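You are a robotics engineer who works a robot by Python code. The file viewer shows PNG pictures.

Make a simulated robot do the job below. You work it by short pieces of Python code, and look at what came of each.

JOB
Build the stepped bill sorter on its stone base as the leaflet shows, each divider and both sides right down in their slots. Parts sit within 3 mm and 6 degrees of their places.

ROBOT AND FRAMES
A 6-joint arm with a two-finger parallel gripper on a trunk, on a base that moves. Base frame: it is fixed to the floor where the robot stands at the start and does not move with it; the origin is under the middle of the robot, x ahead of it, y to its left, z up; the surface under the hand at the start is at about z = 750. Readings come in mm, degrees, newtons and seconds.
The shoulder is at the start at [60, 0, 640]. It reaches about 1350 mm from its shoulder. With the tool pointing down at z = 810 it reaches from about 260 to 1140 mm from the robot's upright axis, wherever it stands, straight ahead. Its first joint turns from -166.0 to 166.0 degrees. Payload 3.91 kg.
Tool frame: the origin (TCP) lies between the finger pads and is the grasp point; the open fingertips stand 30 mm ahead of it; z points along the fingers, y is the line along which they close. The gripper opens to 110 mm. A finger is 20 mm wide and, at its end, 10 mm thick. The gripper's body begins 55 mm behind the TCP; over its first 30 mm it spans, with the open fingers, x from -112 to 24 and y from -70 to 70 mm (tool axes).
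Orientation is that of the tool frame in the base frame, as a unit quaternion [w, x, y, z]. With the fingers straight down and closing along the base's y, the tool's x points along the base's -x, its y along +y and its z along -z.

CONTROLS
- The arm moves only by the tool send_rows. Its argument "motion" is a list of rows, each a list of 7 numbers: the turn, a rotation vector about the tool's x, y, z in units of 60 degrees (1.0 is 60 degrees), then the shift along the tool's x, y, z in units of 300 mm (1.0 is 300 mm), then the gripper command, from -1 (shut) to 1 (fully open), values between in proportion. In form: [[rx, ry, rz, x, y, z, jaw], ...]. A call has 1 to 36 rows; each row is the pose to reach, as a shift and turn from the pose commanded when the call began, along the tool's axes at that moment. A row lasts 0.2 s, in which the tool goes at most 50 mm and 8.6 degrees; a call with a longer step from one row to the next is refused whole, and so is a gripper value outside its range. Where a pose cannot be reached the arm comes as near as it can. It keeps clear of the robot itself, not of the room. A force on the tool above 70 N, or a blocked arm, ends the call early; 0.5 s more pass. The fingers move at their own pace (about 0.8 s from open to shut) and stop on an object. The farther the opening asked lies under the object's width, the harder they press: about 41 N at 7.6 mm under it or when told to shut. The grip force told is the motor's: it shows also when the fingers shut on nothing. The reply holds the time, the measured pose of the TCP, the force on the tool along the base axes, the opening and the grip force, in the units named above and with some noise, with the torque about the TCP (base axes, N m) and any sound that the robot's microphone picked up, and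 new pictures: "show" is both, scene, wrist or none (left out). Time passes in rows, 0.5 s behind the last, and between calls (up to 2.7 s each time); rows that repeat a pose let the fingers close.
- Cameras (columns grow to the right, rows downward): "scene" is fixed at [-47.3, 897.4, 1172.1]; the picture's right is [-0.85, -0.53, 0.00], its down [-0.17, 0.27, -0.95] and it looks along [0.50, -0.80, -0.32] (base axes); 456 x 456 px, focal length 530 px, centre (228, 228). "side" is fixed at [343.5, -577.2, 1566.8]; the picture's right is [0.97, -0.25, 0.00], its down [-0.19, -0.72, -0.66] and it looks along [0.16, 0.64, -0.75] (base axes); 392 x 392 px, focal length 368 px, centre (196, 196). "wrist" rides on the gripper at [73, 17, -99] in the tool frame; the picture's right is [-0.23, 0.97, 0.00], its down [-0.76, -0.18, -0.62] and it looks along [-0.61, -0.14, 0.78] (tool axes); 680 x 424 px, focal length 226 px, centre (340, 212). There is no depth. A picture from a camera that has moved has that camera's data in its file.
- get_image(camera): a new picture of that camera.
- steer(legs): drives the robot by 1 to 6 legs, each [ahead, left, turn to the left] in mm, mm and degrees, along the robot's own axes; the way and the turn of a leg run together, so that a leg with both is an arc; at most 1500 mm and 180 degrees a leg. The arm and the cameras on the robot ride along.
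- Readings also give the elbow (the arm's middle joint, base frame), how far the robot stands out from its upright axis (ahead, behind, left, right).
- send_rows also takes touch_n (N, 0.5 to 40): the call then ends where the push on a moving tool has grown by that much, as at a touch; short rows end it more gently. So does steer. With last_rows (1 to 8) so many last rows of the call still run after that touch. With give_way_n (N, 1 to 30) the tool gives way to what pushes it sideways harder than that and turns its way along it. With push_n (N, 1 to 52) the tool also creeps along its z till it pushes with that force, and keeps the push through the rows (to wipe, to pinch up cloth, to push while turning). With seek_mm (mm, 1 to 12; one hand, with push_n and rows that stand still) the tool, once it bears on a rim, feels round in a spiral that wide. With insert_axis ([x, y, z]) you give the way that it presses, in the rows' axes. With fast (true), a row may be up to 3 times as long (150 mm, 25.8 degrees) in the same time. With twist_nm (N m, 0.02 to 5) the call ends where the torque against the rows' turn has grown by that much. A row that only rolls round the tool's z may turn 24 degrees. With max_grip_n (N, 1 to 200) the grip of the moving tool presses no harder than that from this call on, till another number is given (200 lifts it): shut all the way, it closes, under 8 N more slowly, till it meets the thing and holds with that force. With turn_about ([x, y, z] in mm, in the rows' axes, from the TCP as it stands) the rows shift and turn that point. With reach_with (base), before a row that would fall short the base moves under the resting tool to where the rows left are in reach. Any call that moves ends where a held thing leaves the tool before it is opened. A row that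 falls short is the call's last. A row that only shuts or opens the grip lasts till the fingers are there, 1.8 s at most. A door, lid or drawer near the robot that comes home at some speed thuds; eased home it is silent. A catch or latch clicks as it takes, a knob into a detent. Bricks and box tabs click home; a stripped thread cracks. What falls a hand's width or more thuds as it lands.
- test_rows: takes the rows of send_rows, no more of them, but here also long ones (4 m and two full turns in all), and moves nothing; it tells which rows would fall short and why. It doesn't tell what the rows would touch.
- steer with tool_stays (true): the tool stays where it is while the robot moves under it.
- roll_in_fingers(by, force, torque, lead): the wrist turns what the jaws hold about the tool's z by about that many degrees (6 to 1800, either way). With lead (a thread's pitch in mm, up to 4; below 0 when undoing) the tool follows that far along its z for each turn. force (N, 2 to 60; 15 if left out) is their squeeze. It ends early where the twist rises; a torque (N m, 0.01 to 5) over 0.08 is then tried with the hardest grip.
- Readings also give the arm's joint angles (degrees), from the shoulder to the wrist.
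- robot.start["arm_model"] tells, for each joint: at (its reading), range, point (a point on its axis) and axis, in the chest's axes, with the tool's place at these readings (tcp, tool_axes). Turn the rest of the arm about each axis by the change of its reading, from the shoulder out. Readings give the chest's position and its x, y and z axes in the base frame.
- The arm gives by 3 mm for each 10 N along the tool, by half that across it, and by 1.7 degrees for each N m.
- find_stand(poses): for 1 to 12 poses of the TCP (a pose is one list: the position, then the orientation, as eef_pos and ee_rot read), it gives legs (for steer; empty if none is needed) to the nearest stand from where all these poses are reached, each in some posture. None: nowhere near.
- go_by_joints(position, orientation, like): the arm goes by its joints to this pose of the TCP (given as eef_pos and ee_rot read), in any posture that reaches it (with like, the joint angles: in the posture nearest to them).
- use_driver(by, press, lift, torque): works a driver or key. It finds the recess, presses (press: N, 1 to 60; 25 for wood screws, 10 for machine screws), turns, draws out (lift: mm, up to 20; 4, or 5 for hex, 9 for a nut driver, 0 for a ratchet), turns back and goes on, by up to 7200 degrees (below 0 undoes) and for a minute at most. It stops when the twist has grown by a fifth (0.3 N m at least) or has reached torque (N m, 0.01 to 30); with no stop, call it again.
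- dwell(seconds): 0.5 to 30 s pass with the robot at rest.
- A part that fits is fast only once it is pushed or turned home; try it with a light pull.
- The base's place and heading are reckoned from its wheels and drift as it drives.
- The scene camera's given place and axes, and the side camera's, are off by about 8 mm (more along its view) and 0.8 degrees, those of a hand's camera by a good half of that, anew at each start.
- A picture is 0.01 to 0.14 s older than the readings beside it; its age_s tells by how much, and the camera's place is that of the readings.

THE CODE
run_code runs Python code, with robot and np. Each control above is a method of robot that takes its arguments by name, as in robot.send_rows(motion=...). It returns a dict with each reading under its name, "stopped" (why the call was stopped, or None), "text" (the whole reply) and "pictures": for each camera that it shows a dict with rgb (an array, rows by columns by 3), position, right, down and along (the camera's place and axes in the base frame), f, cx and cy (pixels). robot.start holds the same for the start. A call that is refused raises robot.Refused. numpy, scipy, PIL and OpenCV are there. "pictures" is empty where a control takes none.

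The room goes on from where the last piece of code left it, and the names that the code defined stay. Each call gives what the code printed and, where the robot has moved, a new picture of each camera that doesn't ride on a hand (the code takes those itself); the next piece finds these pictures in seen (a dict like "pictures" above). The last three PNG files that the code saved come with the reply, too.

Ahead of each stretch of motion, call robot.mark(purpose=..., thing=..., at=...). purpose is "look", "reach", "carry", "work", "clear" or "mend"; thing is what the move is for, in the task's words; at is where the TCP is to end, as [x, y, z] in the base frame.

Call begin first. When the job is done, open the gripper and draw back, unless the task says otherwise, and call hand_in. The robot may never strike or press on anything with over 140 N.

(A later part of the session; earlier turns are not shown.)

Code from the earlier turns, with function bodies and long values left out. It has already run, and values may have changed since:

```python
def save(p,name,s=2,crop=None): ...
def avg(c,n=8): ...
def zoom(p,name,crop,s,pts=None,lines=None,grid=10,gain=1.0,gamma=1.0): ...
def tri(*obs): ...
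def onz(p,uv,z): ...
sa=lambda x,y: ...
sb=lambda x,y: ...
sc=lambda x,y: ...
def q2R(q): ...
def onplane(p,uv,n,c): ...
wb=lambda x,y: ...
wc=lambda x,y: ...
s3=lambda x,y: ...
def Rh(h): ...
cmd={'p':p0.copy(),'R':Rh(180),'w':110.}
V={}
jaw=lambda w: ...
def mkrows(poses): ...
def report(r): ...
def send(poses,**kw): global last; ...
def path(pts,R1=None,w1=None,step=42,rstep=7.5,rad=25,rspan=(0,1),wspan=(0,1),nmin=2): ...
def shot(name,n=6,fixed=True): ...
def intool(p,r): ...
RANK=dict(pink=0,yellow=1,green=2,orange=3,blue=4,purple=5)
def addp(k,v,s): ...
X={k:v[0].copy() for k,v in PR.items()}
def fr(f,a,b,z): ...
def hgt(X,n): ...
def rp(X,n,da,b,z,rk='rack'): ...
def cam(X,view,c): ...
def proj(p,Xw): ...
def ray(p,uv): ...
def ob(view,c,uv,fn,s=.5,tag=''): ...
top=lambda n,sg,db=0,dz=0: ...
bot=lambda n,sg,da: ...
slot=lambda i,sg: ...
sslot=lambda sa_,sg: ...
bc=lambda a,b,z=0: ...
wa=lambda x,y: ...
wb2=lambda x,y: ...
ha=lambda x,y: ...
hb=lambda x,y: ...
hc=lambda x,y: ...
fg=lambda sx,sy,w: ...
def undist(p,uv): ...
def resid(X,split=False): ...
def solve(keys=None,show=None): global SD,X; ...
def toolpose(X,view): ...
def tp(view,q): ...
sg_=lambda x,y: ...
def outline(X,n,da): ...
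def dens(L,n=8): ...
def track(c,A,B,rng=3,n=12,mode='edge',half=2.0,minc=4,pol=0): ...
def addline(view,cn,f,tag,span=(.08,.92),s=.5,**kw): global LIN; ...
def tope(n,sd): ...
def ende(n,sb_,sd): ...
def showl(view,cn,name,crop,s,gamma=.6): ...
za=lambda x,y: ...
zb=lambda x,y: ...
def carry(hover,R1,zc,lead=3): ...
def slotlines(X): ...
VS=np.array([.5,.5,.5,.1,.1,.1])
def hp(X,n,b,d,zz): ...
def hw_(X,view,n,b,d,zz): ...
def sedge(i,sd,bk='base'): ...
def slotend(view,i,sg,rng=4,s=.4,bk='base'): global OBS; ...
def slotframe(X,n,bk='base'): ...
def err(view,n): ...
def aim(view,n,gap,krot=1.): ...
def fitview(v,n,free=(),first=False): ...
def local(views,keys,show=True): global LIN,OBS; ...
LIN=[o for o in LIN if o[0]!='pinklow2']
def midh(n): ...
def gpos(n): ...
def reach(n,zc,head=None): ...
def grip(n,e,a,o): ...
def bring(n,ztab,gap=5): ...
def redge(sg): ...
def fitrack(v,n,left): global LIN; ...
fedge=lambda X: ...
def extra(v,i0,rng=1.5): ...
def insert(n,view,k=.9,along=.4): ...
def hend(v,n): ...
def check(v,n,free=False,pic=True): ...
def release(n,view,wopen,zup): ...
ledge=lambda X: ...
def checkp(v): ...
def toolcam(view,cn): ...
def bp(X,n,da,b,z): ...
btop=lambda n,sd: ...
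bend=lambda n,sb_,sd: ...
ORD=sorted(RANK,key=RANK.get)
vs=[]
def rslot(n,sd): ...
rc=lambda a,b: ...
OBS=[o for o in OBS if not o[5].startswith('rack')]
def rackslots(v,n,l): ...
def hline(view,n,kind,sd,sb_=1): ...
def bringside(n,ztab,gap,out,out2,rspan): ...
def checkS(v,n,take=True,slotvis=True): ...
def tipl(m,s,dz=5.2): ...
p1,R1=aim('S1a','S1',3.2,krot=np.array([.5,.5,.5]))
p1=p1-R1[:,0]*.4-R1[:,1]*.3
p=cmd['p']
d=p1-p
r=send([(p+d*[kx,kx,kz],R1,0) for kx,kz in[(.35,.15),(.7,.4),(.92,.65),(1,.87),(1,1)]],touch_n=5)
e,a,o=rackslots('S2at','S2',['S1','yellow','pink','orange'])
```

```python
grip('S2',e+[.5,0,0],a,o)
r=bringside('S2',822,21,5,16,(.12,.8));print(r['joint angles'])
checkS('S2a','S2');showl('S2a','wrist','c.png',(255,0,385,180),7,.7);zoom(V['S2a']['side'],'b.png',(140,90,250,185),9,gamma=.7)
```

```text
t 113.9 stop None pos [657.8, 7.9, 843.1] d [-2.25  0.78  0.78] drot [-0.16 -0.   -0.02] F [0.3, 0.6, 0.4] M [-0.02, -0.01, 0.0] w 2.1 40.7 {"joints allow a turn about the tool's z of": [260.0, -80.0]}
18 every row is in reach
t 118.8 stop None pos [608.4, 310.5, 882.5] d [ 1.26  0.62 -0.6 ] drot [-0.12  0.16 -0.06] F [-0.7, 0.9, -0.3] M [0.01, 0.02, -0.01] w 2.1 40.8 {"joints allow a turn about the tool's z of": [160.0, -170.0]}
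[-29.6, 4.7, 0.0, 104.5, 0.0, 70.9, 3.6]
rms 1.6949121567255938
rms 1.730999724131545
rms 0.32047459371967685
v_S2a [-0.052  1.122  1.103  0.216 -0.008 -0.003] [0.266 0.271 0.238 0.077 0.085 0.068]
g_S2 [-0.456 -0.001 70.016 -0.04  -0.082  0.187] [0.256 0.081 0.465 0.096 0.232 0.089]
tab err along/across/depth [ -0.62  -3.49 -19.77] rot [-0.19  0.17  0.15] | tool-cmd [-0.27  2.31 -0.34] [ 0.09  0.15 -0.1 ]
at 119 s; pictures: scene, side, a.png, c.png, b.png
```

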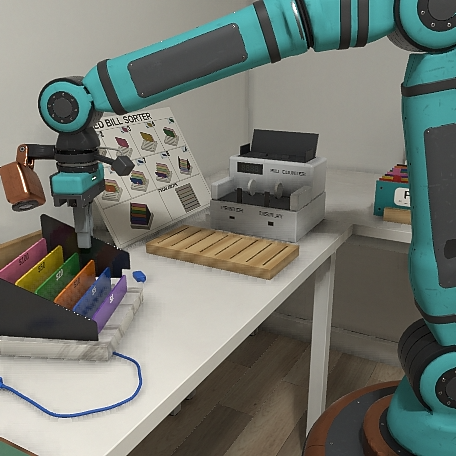

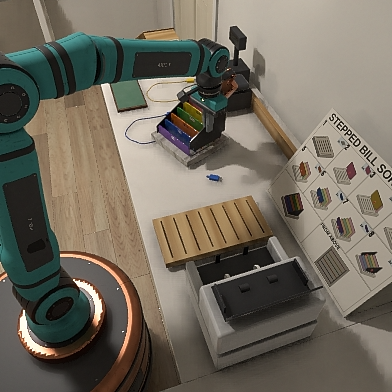

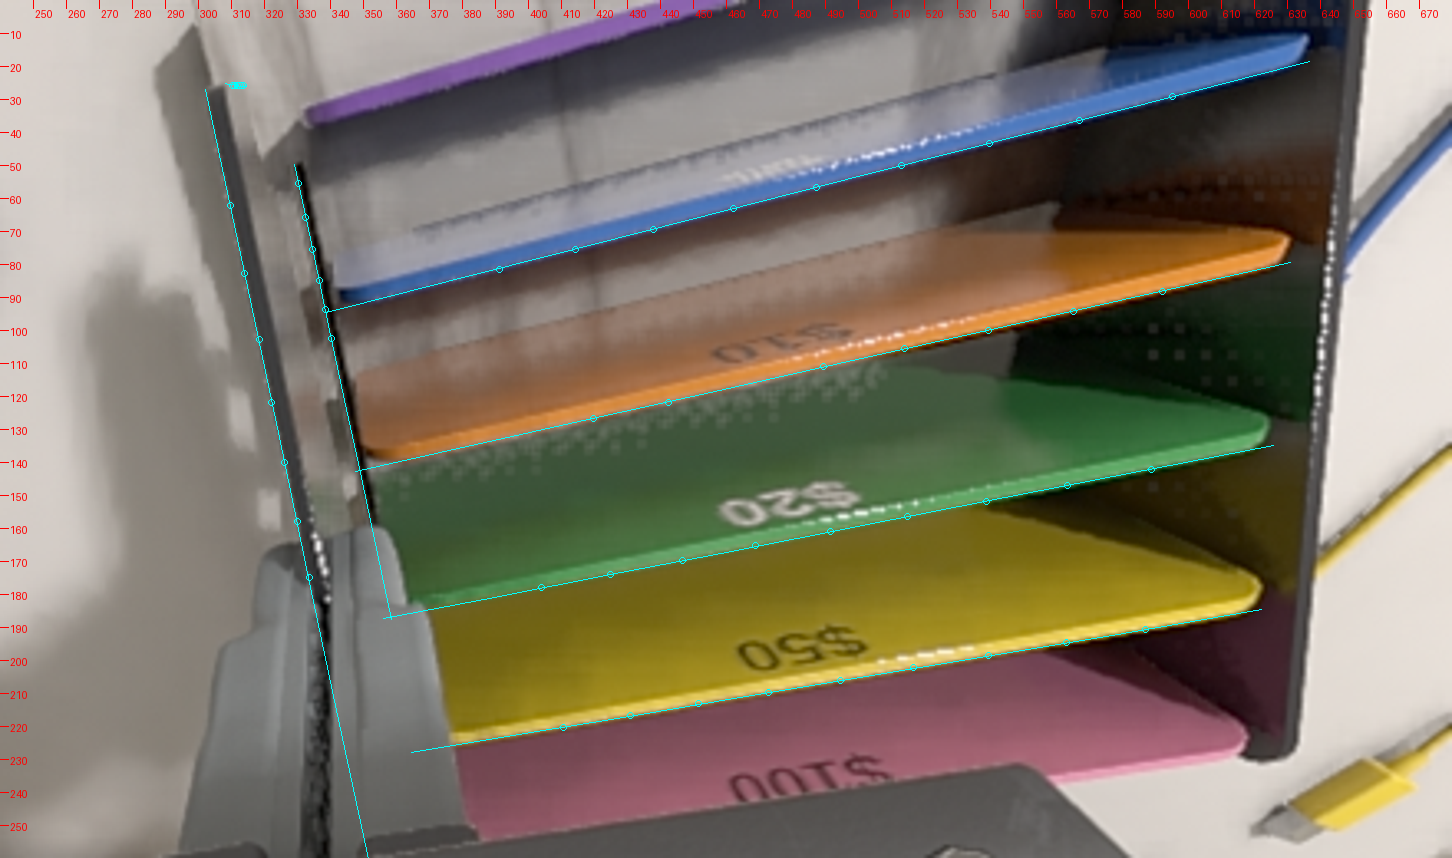

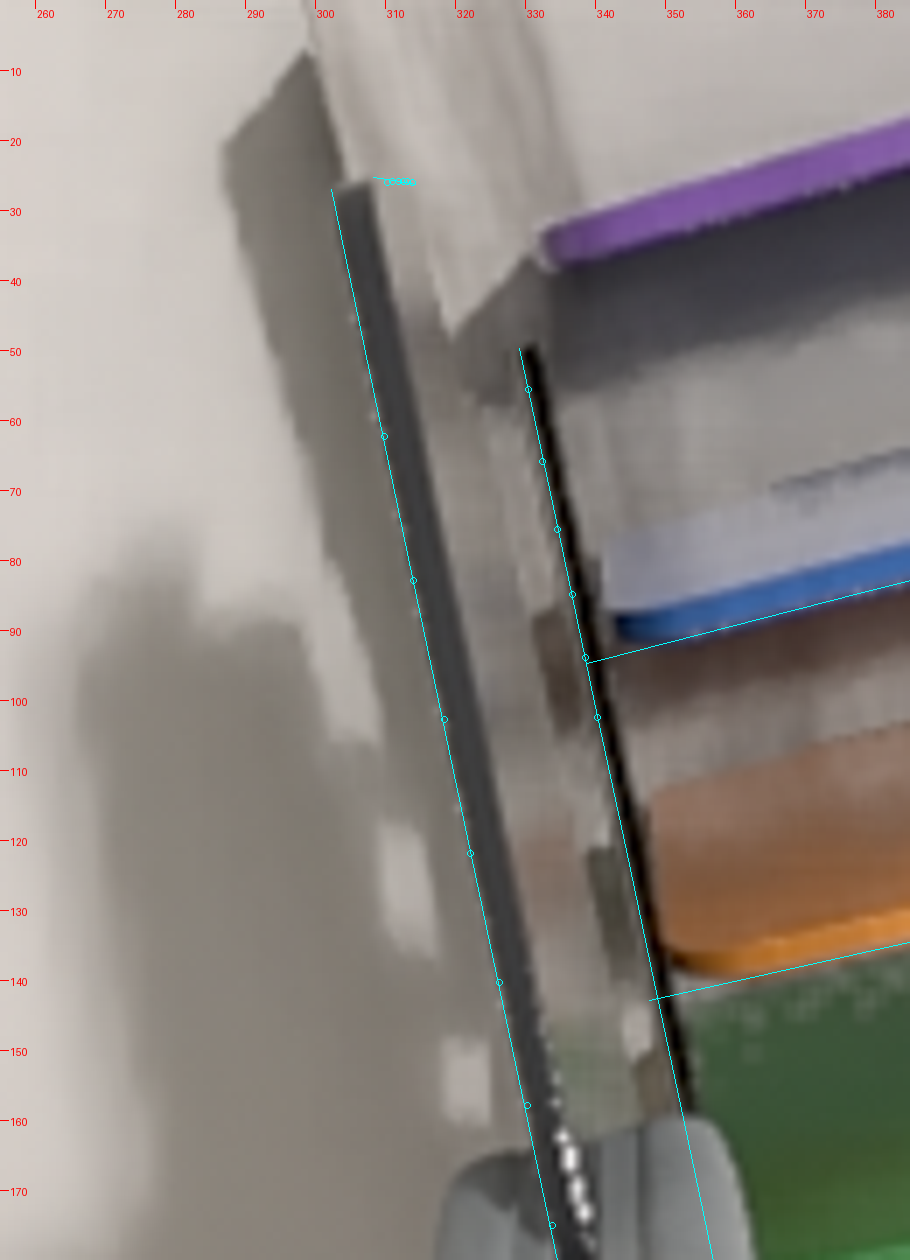

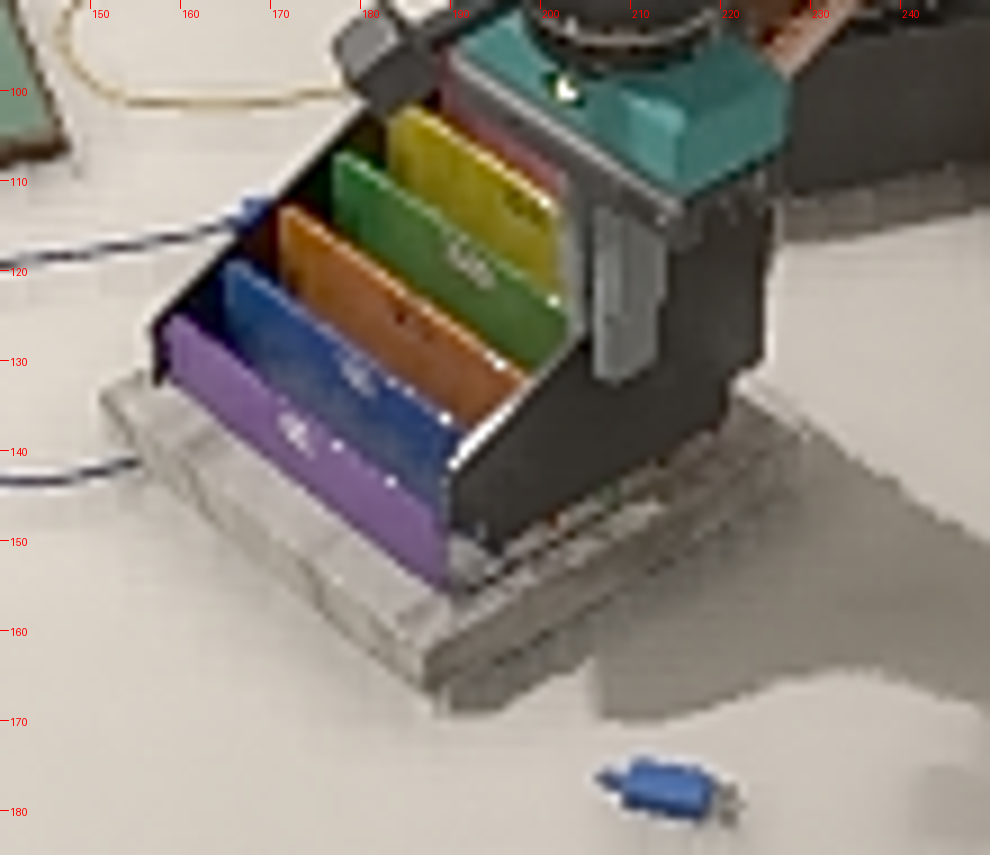

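```python
addp('b_S1',[0,0],np.array([.5,1.]));X['b_S1']=np.zeros(2)
def s1top(X):return tuple(fr(X['base'],sg*X['shw'][0],X['sy'][0]+X['th'][0]+X['b_S1'][0]+h*np.radians(X['b_S1'][1]),h+X['seat'][0]) for sg,h in[(-1,X['sh'][1]),(1,X['sh'][0])])
rightedge=lambda X:(bc(-1,-1)(X),bc(1,-1)(X))
def htip(v):return lambda X:tuple(hw_(X,v,'S2',X['shw'][0],d,X['sh'][1]-3.5) for d in(-1.5,1.5))
def checkS2(v,take=True,slotvis=True):
    global LIN,OBS
    if take:shot(v)
    n='S2';LIN=[l for l in LIN if l[0]!=v];OBS=[l for l in OBS if l[0]!=v]
    addp('v_'+v,np.zeros(6),VS);X['v_'+v]=np.zeros(6)
    for rng in(3.5,2.5,1.8):
        for m in ORD[1:]:addline(v,'wrist',btop(m,1),'bt'+m,(.2,.88) if m!='purple' else(.06,.4),rng=rng,n=9)
        addline(v,'wrist',tipl('purple',-1),'tip',(.25,.75),rng=rng,n=3,half=.7,s=.5)
        addline(v,'wrist',rightedge,'re',(.04,.085),rng=rng,n=5,half=1.5,s=.5,pol=0)
        if slotvis:addline(v,'wrist',sedge(6,1),'sin',(.02,.17),rng=rng,n=7,s=.4,pol=-1);slotend(v,6,-1,s=.7)
        else:addline(v,'wrist',s1top,'s1',(.25,.9),rng=rng+1,n=10,s=.6)
        addline(v,'wrist',hline(v,n,'top',-1),'ht-',(.05,.4),rng=rng,n=7,s=.5);addline(v,'wrist',hline(v,n,'top',1),'ht+',(.05,.35),rng=rng,n=7,s=.5)
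        addline(v,'wrist',htip(v),'he',(.25,.75),rng=rng,n=3,half=.7,s=.5)
        local([v],['v_'+v,'g_'+n],rng<2)
    e=err(v,n);showl(v,'wrist','a.png',(240,0,680,260),3.3,.7);showl(v,'wrist','c.png',(255,0,385,180),7,.7);return e
checkS2('S2a',False)
addline('S2a','wrist',s1top,'s1',(.25,.9),rng=3,n=10,s=.5);local(['S2a'],['b_S1']);showl('S2a','wrist','a.png',(240,0,680,260),3.3,.7)
print([(l[5],np.round(r_.mean(),1)) for l,r_ in zip(LIN,resid(X,True)[len(OBS):]) if l[0]=='S2a'])
```

```text
rms 0.5593248316366273
rms 0.5692243952498333
rms 0.56708643707577
v_S2a [ 0.624 -0.088  0.799  0.113 -0.143  0.004] [0.256 0.264 0.19  0.075 0.082 0.059]
g_S2 [-0.394 -0.043 69.948 -0.01  -0.156  0.143] [0.223 0.078 0.465 0.095 0.242 0.084]
tab err along/across/depth [ -1.    -5.43 -19.66] rot [-0.01  0.02  0.1 ] | tool-cmd [ 0.62  0.94 -0.51] [-0.01  0.01 -0.09]
rms 0.5771911425047305
b_S1 [-1.082  0.265] [0.306 0.261]
[('btyellow', np.float64(-0.4)), ('btgreen', np.float64(-0.3)), ('btorange', np.float64(0.4)), ('btblue', np.float64(0.8)), ('btpurple', np.float64(-0.6)), ('re', np.float64(0.5)), ('sin', np.float64(-0.4)), ('ht-', np.float64(-0.6)), ('ht+', np.float64(0.5)), ('he', np.float64(-0.0)), ('s1', np.float64(0.1))]
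at 119 s; pictures: c.png, a.png
```

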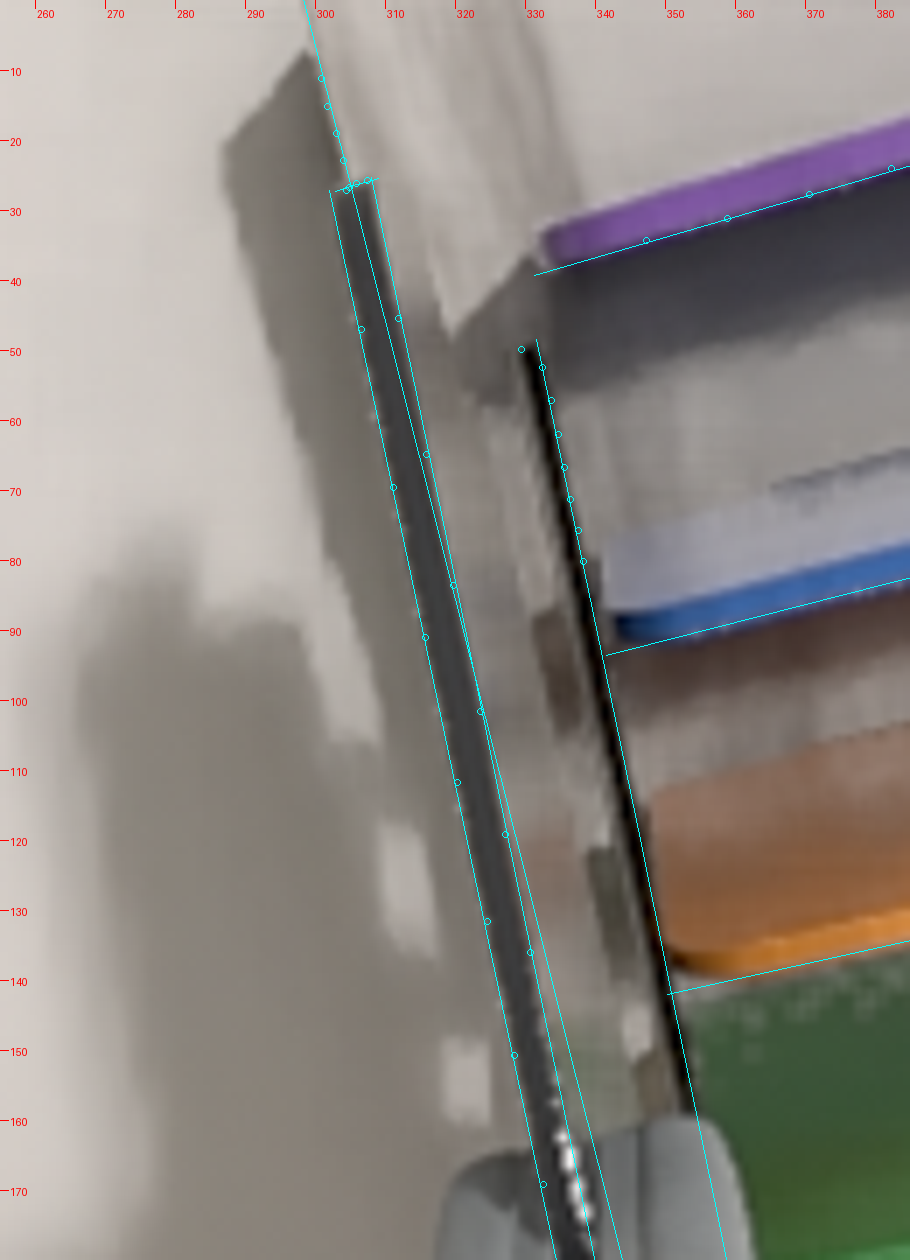

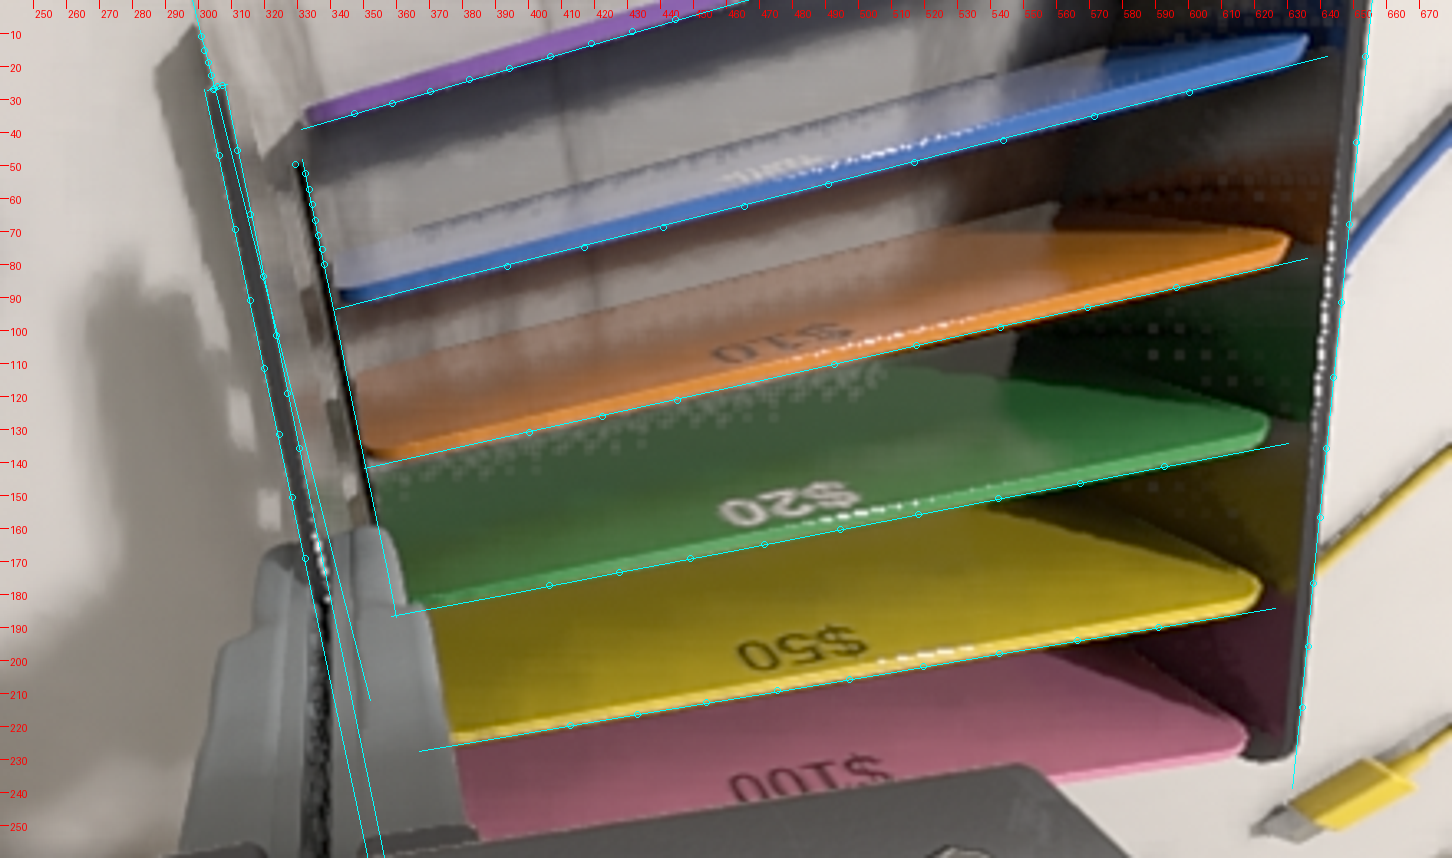

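```python
p1,R1=aim('S2a','S2',3.2,krot=np.array([.5,.5,.5]));p1=p1+R1[:,0]*.3-R1[:,1]*.5
p=cmd['p'];d=p1-p
r=send([(p+d*[kx,kx,kz],R1,0) for kx,kz in[(.35,.15),(.7,.4),(.92,.65),(1,.87),(1,1)]],touch_n=5)
checkS2('S2b',slotvis=False)
print([(l[5],np.round(r_.mean(),1)) for l,r_ in zip(LIN,resid(X,True)[len(OBS):]) if l[0]=='S2b'])
zoom(V['S2b']['scene'],'b.png',(0,170,150,355),6,gamma=.7)
```

```text
t 120.2 stop None pos [601.4, 313.0, 867.0] d [-2.4  -0.74  0.36] drot [-0.12  0.17 -0.25] F [-0.5, -0.5, -0.7] M [-0.02, 0.0, -0.02] w 2.1 40.5 {"joints allow a turn about the tool's z of": [160.0, -170.0]}
rms 0.6121703261626229
rms 0.6461894309386499
rms 0.6435735475363275
v_S2b [ 0.351  0.944 -0.425  0.192  0.007  0.066] [0.215 0.239 0.16  0.071 0.073 0.045]
g_S2 [-0.32  -0.05  69.939 -0.004 -0.145  0.132] [0.222 0.079 0.467 0.095 0.242 0.084]
tab err along/across/depth [ 3.12  0.09 -4.29] rot [-0.14  0.13  0.06] | tool-cmd [-1.86  0.17  0.58] [ 0.07  0.17 -0.11]
[('btyellow', np.float64(-0.3)), ('btgreen', np.float64(-0.1)), ('btorange', np.float64(0.3)), ('btblue', np.float64(0.7)), ('btpurple', np.float64(-0.7)), ('tip', np.float64(-1.3)), ('re', np.float64(1.1)), ('s1', np.float64(-0.0)), ('ht-', np.float64(-0.9)), ('ht+', np.float64(0.6)), ('he', np.float64(-0.0))]
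at 120 s; pictures: scene, side, a.png, c.png, b.png
```

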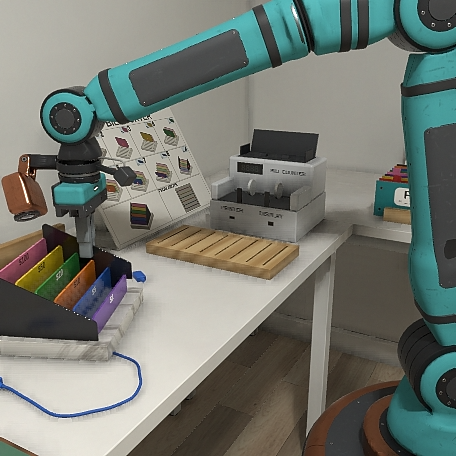

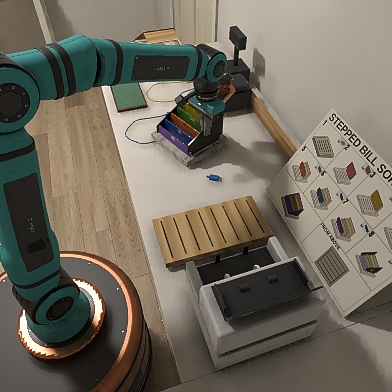

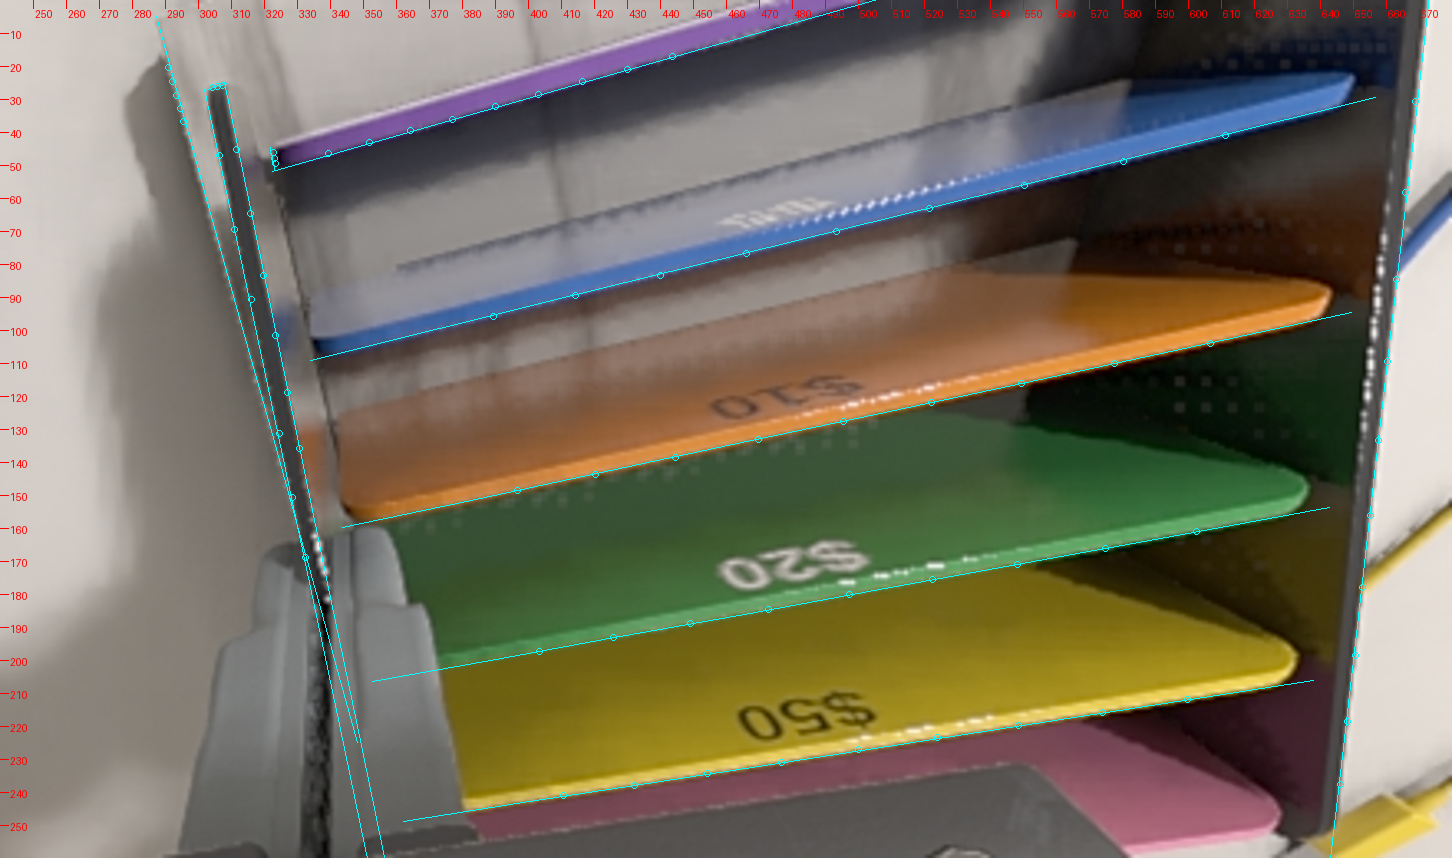

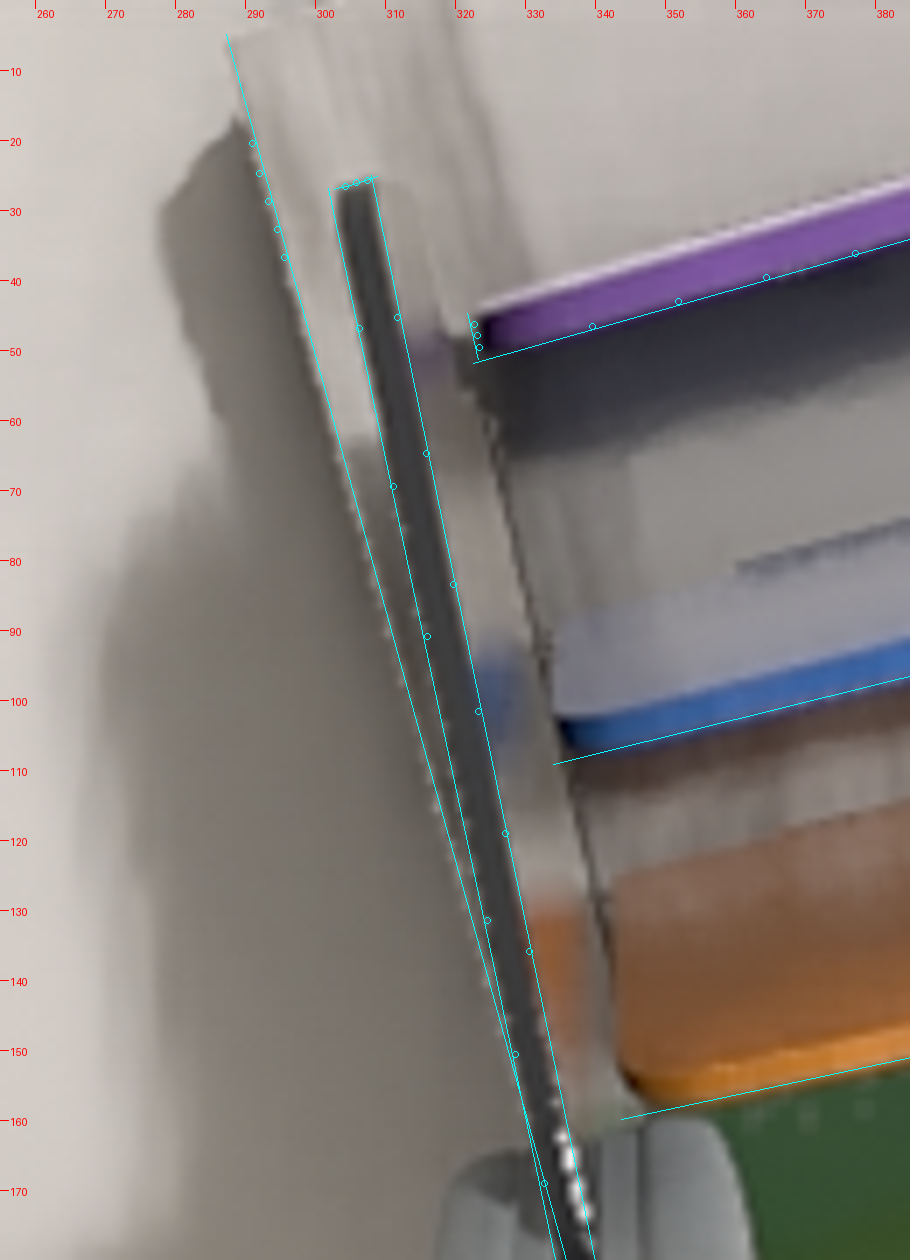

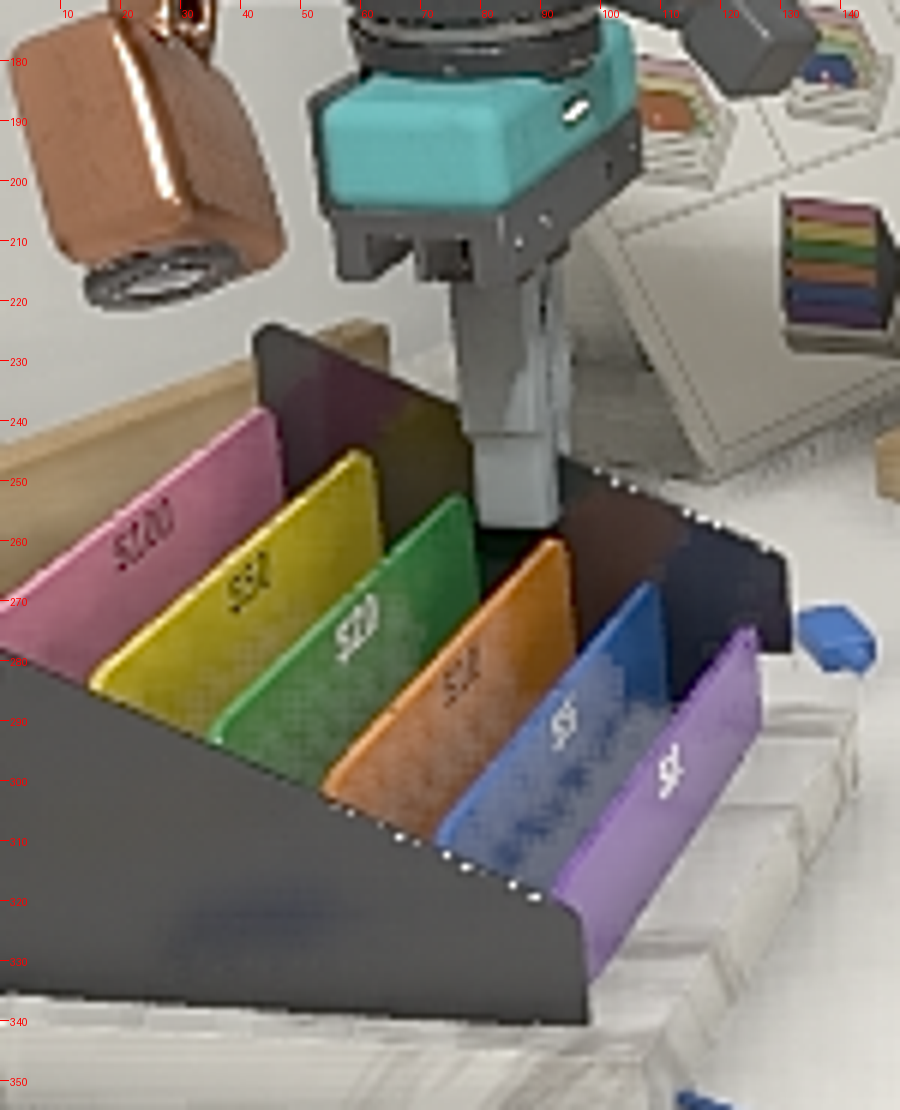

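```python
p1,R1=aim('S2b','S2',3.2,krot=0);p1[:2]=cmd['p'][:2]+.88*(p1-cmd['p'])[:2]
r=send([(p1,R1,0)],touch_n=5)
checkS2('S2c',slotvis=False)
```

```text
t 121.0 stop None pos [604.8, 315.1, 865.1] d [-1.51  0.23 -0.44] drot [-0.12  0.17 -0.25] F [0.3, 0.3, -0.2] M [0.01, 0.03, 0.01] w 2.1 40.9 {"joints allow a turn about the tool's z of": [160.0, -170.0]}
rms 0.8960490227101303
rms 0.7103634192587529
rms 0.7126988451278711
v_S2c [ 0.533  0.114 -0.04   0.143 -0.043  0.088] [0.216 0.239 0.157 0.07  0.075 0.044]
g_S2 [-0.331 -0.052 69.914 -0.008 -0.153  0.142] [0.222 0.08  0.468 0.095 0.242 0.084]
tab err along/across/depth [-0.14 -0.01 -2.97] rot [-0.13  0.07  0.08] | tool-cmd [-1.5   0.34  0.33] [ 0.09  0.12 -0.12]
at 121 s; pictures: scene, side, a.png, c.png
```

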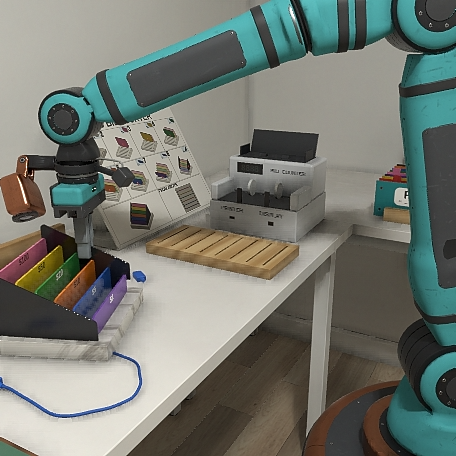

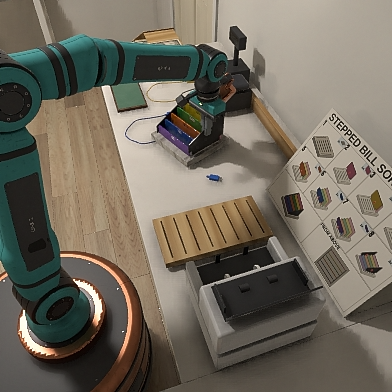

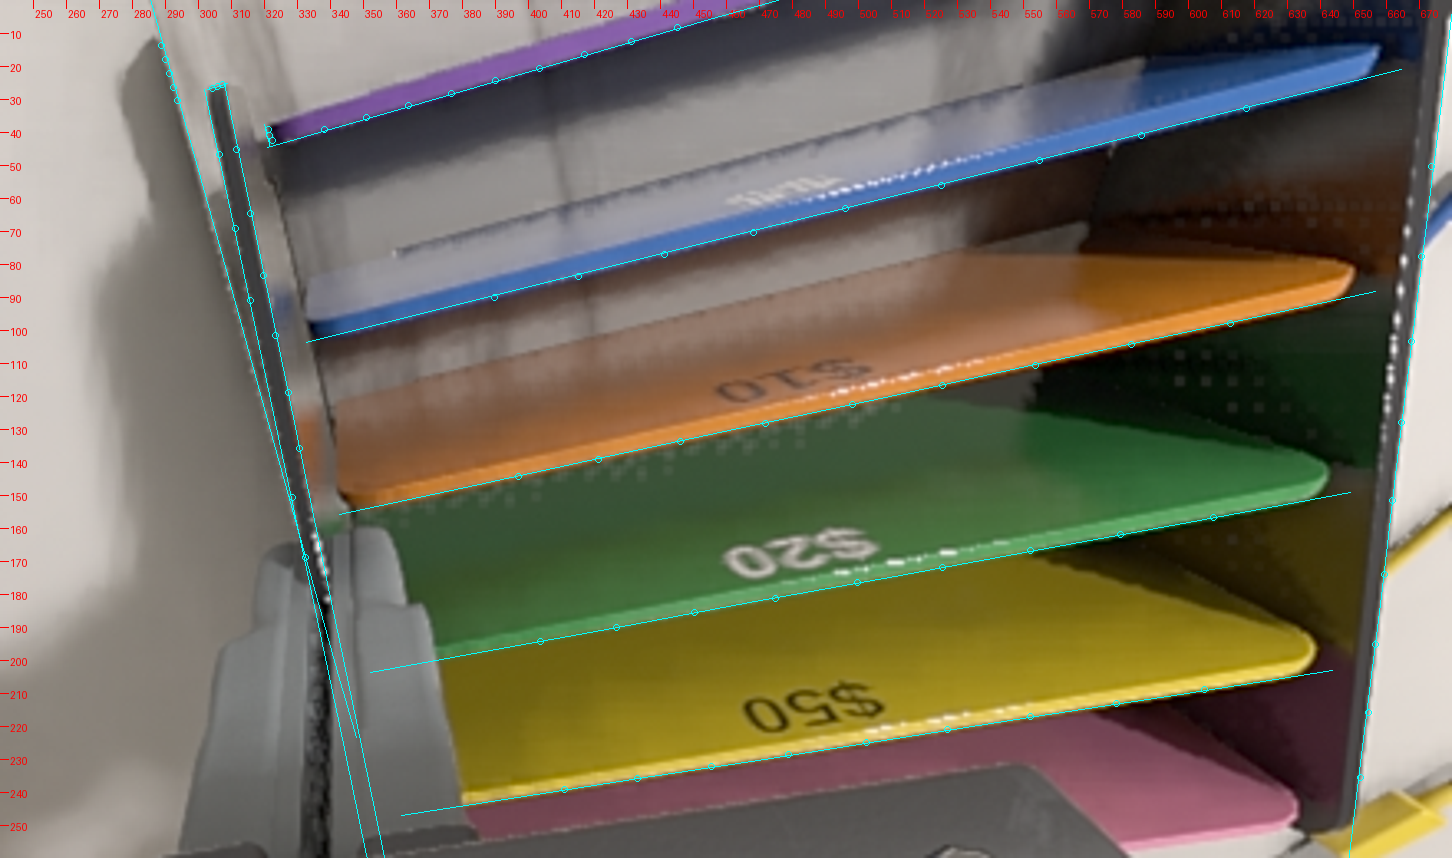

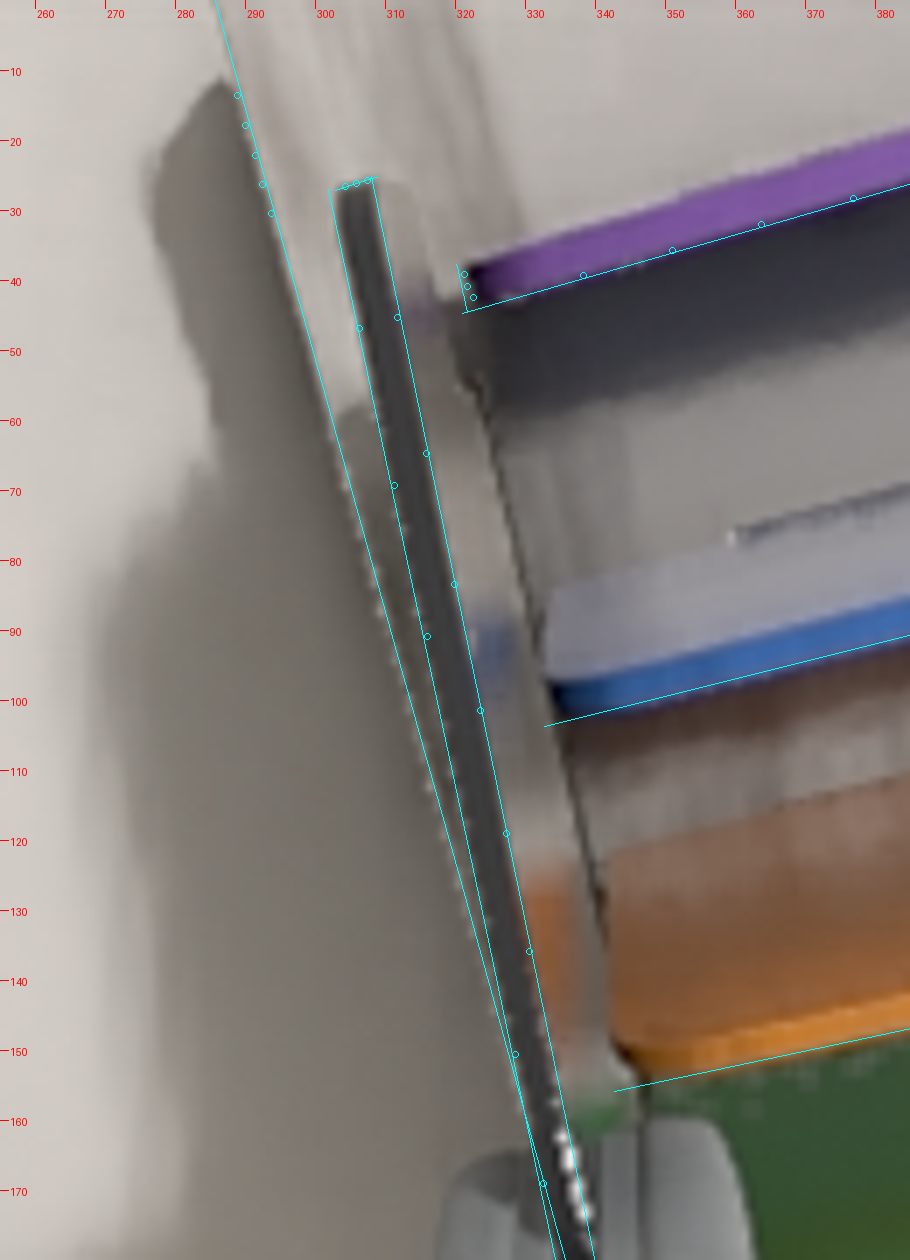

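```python
ok=insert('S2','S2c',k=.3,along=0)
checkS2('S2d',slotvis=False)
zoom(V['S2d']['side'],'b.png',(140,90,250,185),9,gamma=.7)
```

```text
t 123.1 stop None pos [606.2, 315.1, 845.9] d [-0.04  0.22  1.33] drot [ 0.3   0.21 -0.05] F [-1.3, 0.8, 1.4] M [0.12, -0.06, 0.02] w 2.1 41.3 {"joints allow a turn about the tool's z of": [160.0, -170.0]}
t 123.6 stop None pos [606.3, 315.3, 845.8] d [0.06 0.42 6.73] drot [ 0.21  0.07 -0.05] F [-2.2, 1.1, 15.3] M [0.08, 0.05, 0.03] w 2.1 40.9 {"joints allow a turn about the tool's z of": [160.0, -170.0]}
rms 0.7430419951205232
rms 0.7213128671149189
rms 0.7104308417459584
v_S2d [ 0.007 -0.95  -1.088  0.026 -0.056  0.118] [0.209 0.208 0.166 0.071 0.086 0.057]
g_S2 [-0.34  -0.025 70.03  -0.023 -0.174  0.166] [0.222 0.079 0.466 0.095 0.242 0.084]
tab err along/across/depth [-0.52  0.15 17.11] rot [-0.08 -0.16  0.09] | tool-cmd [-1.49  0.54  6.83] [ 0.17 -0.03 -0.16]
at 124 s; pictures: scene, side, a.png, c.png, b.png
```

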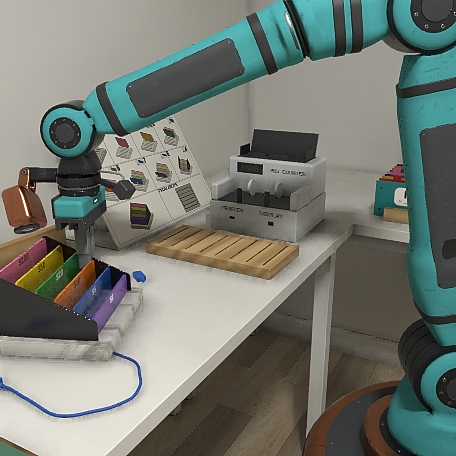

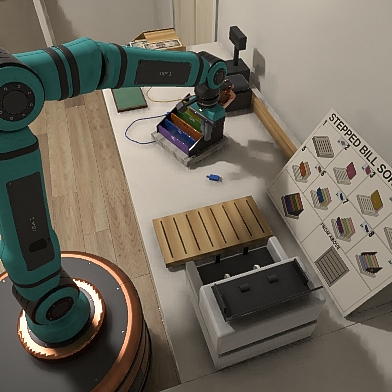

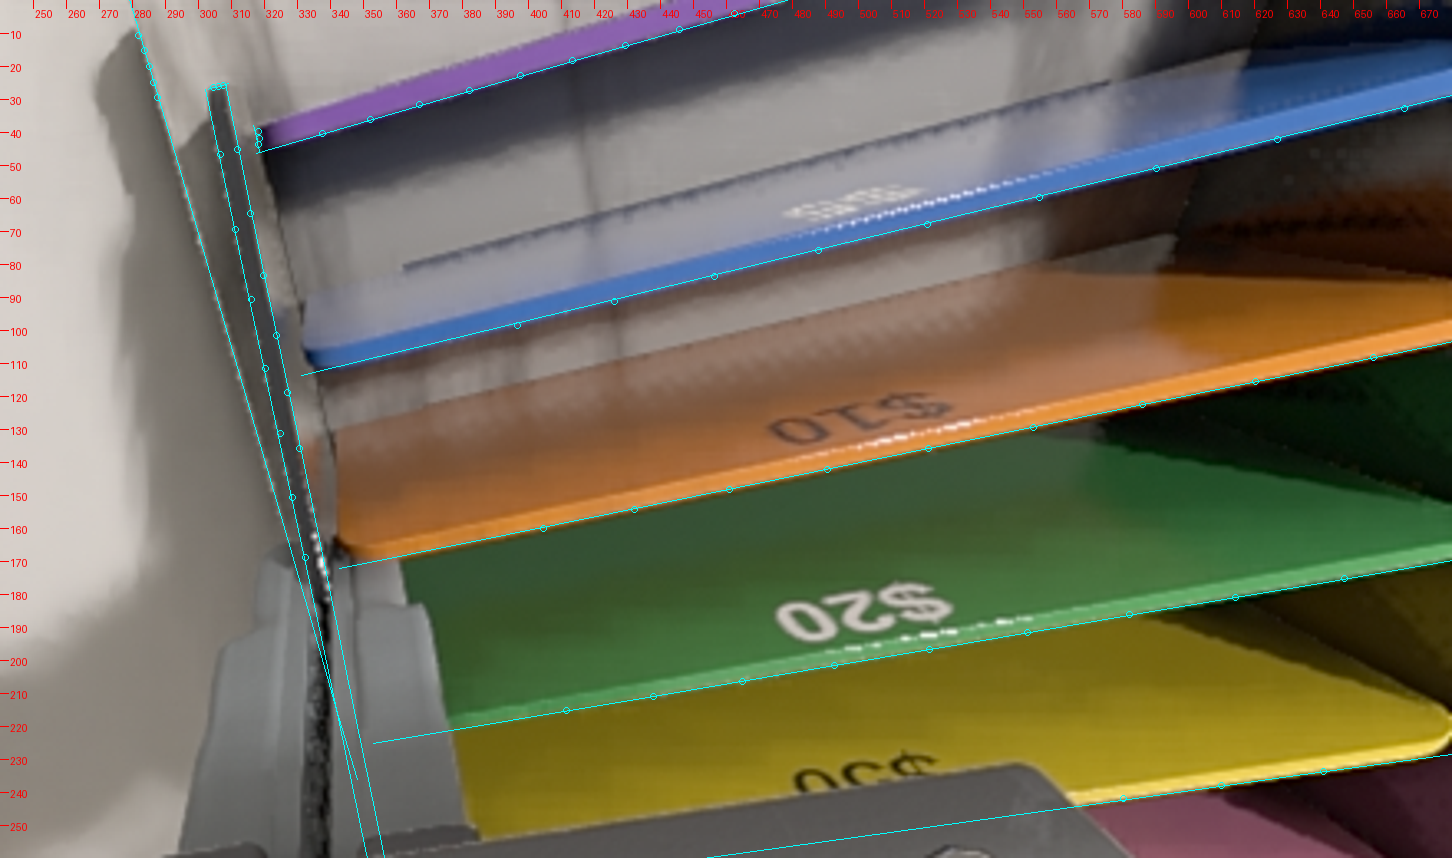

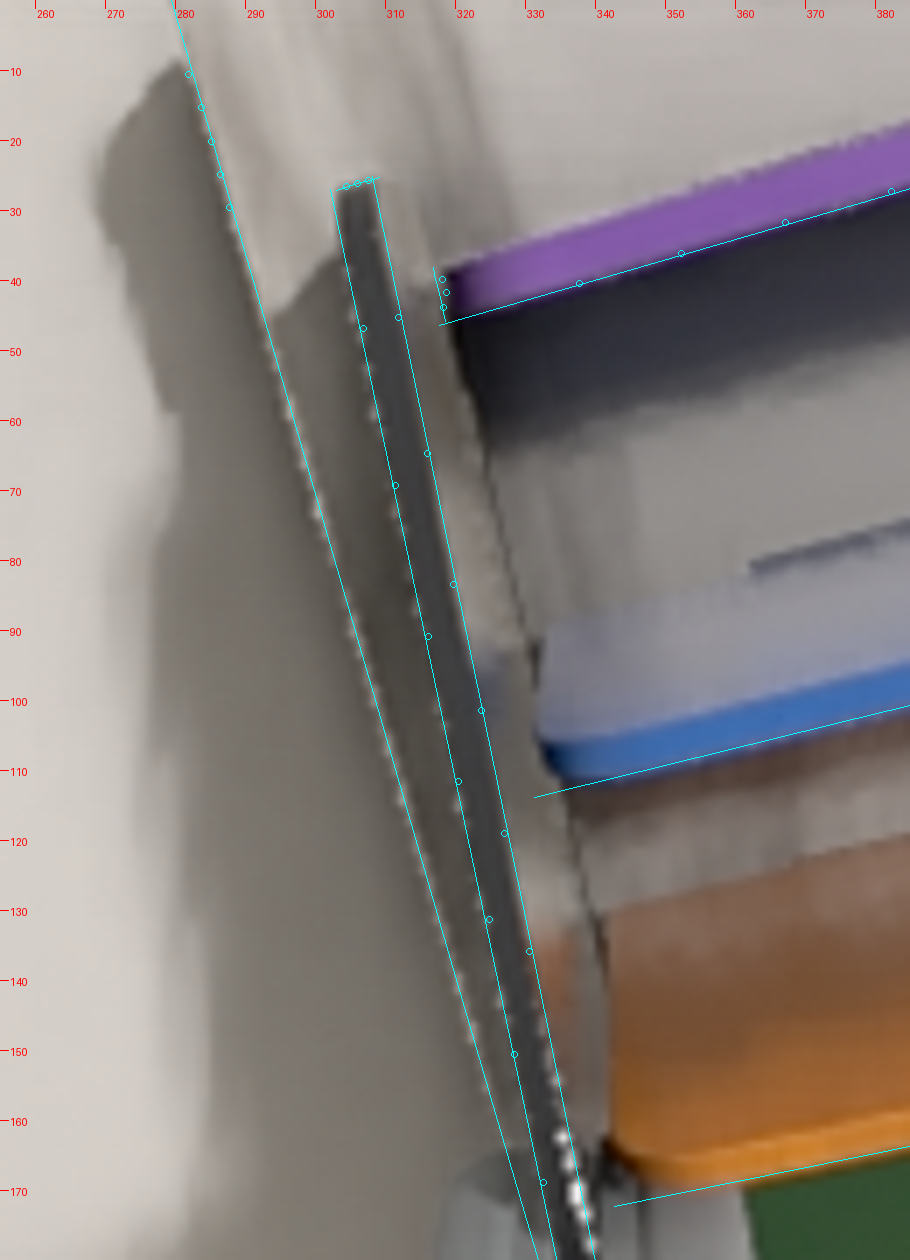

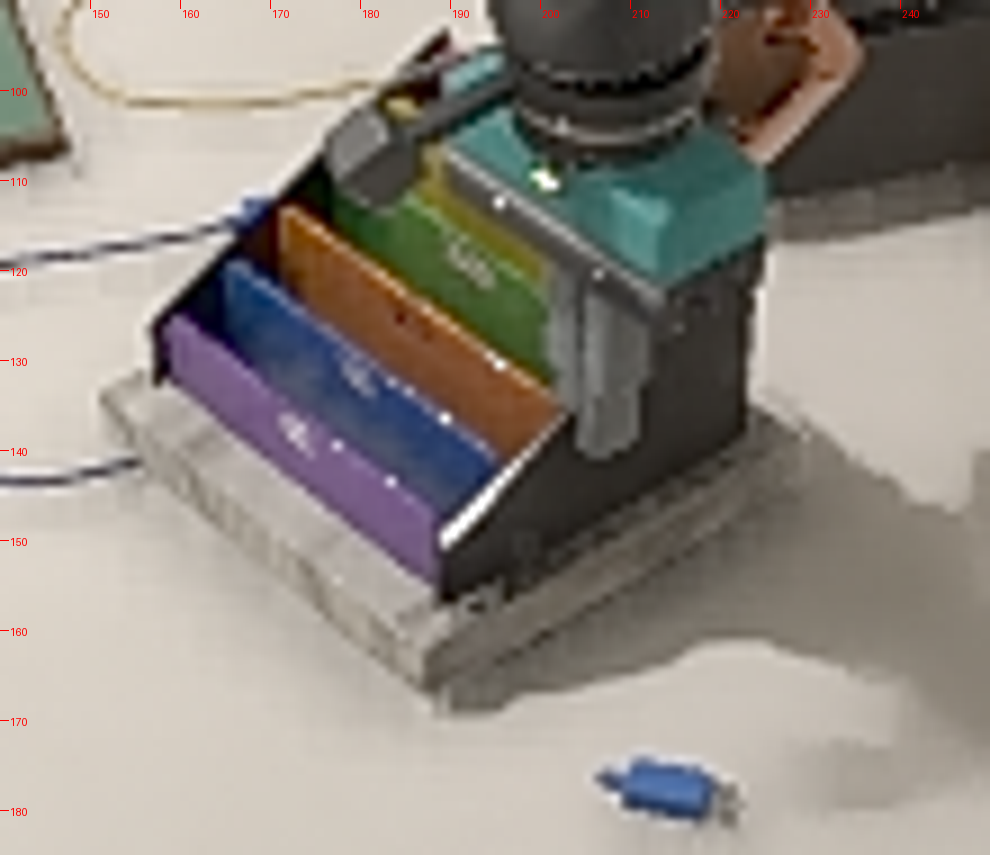

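```python
p=cmd['p'].copy();p[:2]+=np.array(last['force'][:2])*.15;q=np.array([p[0],p[1],toolpose(X,'S2d')[0][2]-1.5]);R=cmd['R']
end=[570,298,1030]
robot.mark(purpose='clear',thing='right side',at=end)
ps=[(q,R,0),(q,R,18),(q+[0,0,9],R,18),(q+[0,0,27],R,18)]
sv=dict(cmd);cmd.update(p=q+[0,0,27],w=18);ps+=path([[q[0],q[1],935],end],R,110,step=38,rad=20,wspan=(.35,1));cmd.update(sv)
r=send(ps)
w=shot('final');v='final';addp('v_final',np.zeros(6),VS);X['v_final']=np.zeros(6)
for rng in(3,1.5):
    addline(v,'wrist',fedge,'front',(.05,.5),rng=rng,n=10,minc=2);addline(v,'wrist',rightedge,'re',(.05,.5),rng=rng,n=10,minc=2)
    for m in ORD:addline(v,'wrist',btop(m,1),'bt'+m,(.1,.9),rng=rng,n=12)
    local([v],['v_final'],rng<2)
def ideal():
    L=[]
    for m in ORD:
        u=(2.5-RANK[m])*X['pitch'][0];h=hgt(X,m)+X['seat'][0];L.append([fr(X['base'],u,-79.3,h),fr(X['base'],u,79.3,h)])
    for s in(-1,1):L.append([fr(X['base'],u,s*X['sy'][0],h) for u,h in[(-74.3,0),(-74.3,X['sh'][1]+.7),(74.3,X['sh'][0]+.7),(74.3,0)]])
    return L
for cn,nm,crop,s in[('wrist','a.png',(260,0,600,260),4),('scene','b.png',(0,215,160,370),7),('side','c.png',(140,80,250,180),9)]:
    c=cam(X,v,cn);zoom(c,nm,crop,s,gamma=.7,lines=[proj(c,np.array(l)) for l in ideal()])
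```

```text
t 126.4 stop None pos [572.8, 296.2, 1030.0] d [ 2.8 -1.8  0. ] drot [-0.12 -0.01 -0.16] F [-0.2, 0.1, -0.2] M [-0.02, -0.03, 0.0] w 109.8 0.1 {"joints allow a turn about the tool's z of": [160.0, -170.0]}
rms 1.2186654375545367
rms 0.802237266038465
v_final [ 0.324  0.285 -1.248  0.091 -0.207  0.035] [0.381 0.393 0.336 0.066 0.067 0.07 ]
at 126 s; pictures: scene, side, a.png, b.png, c.png
```

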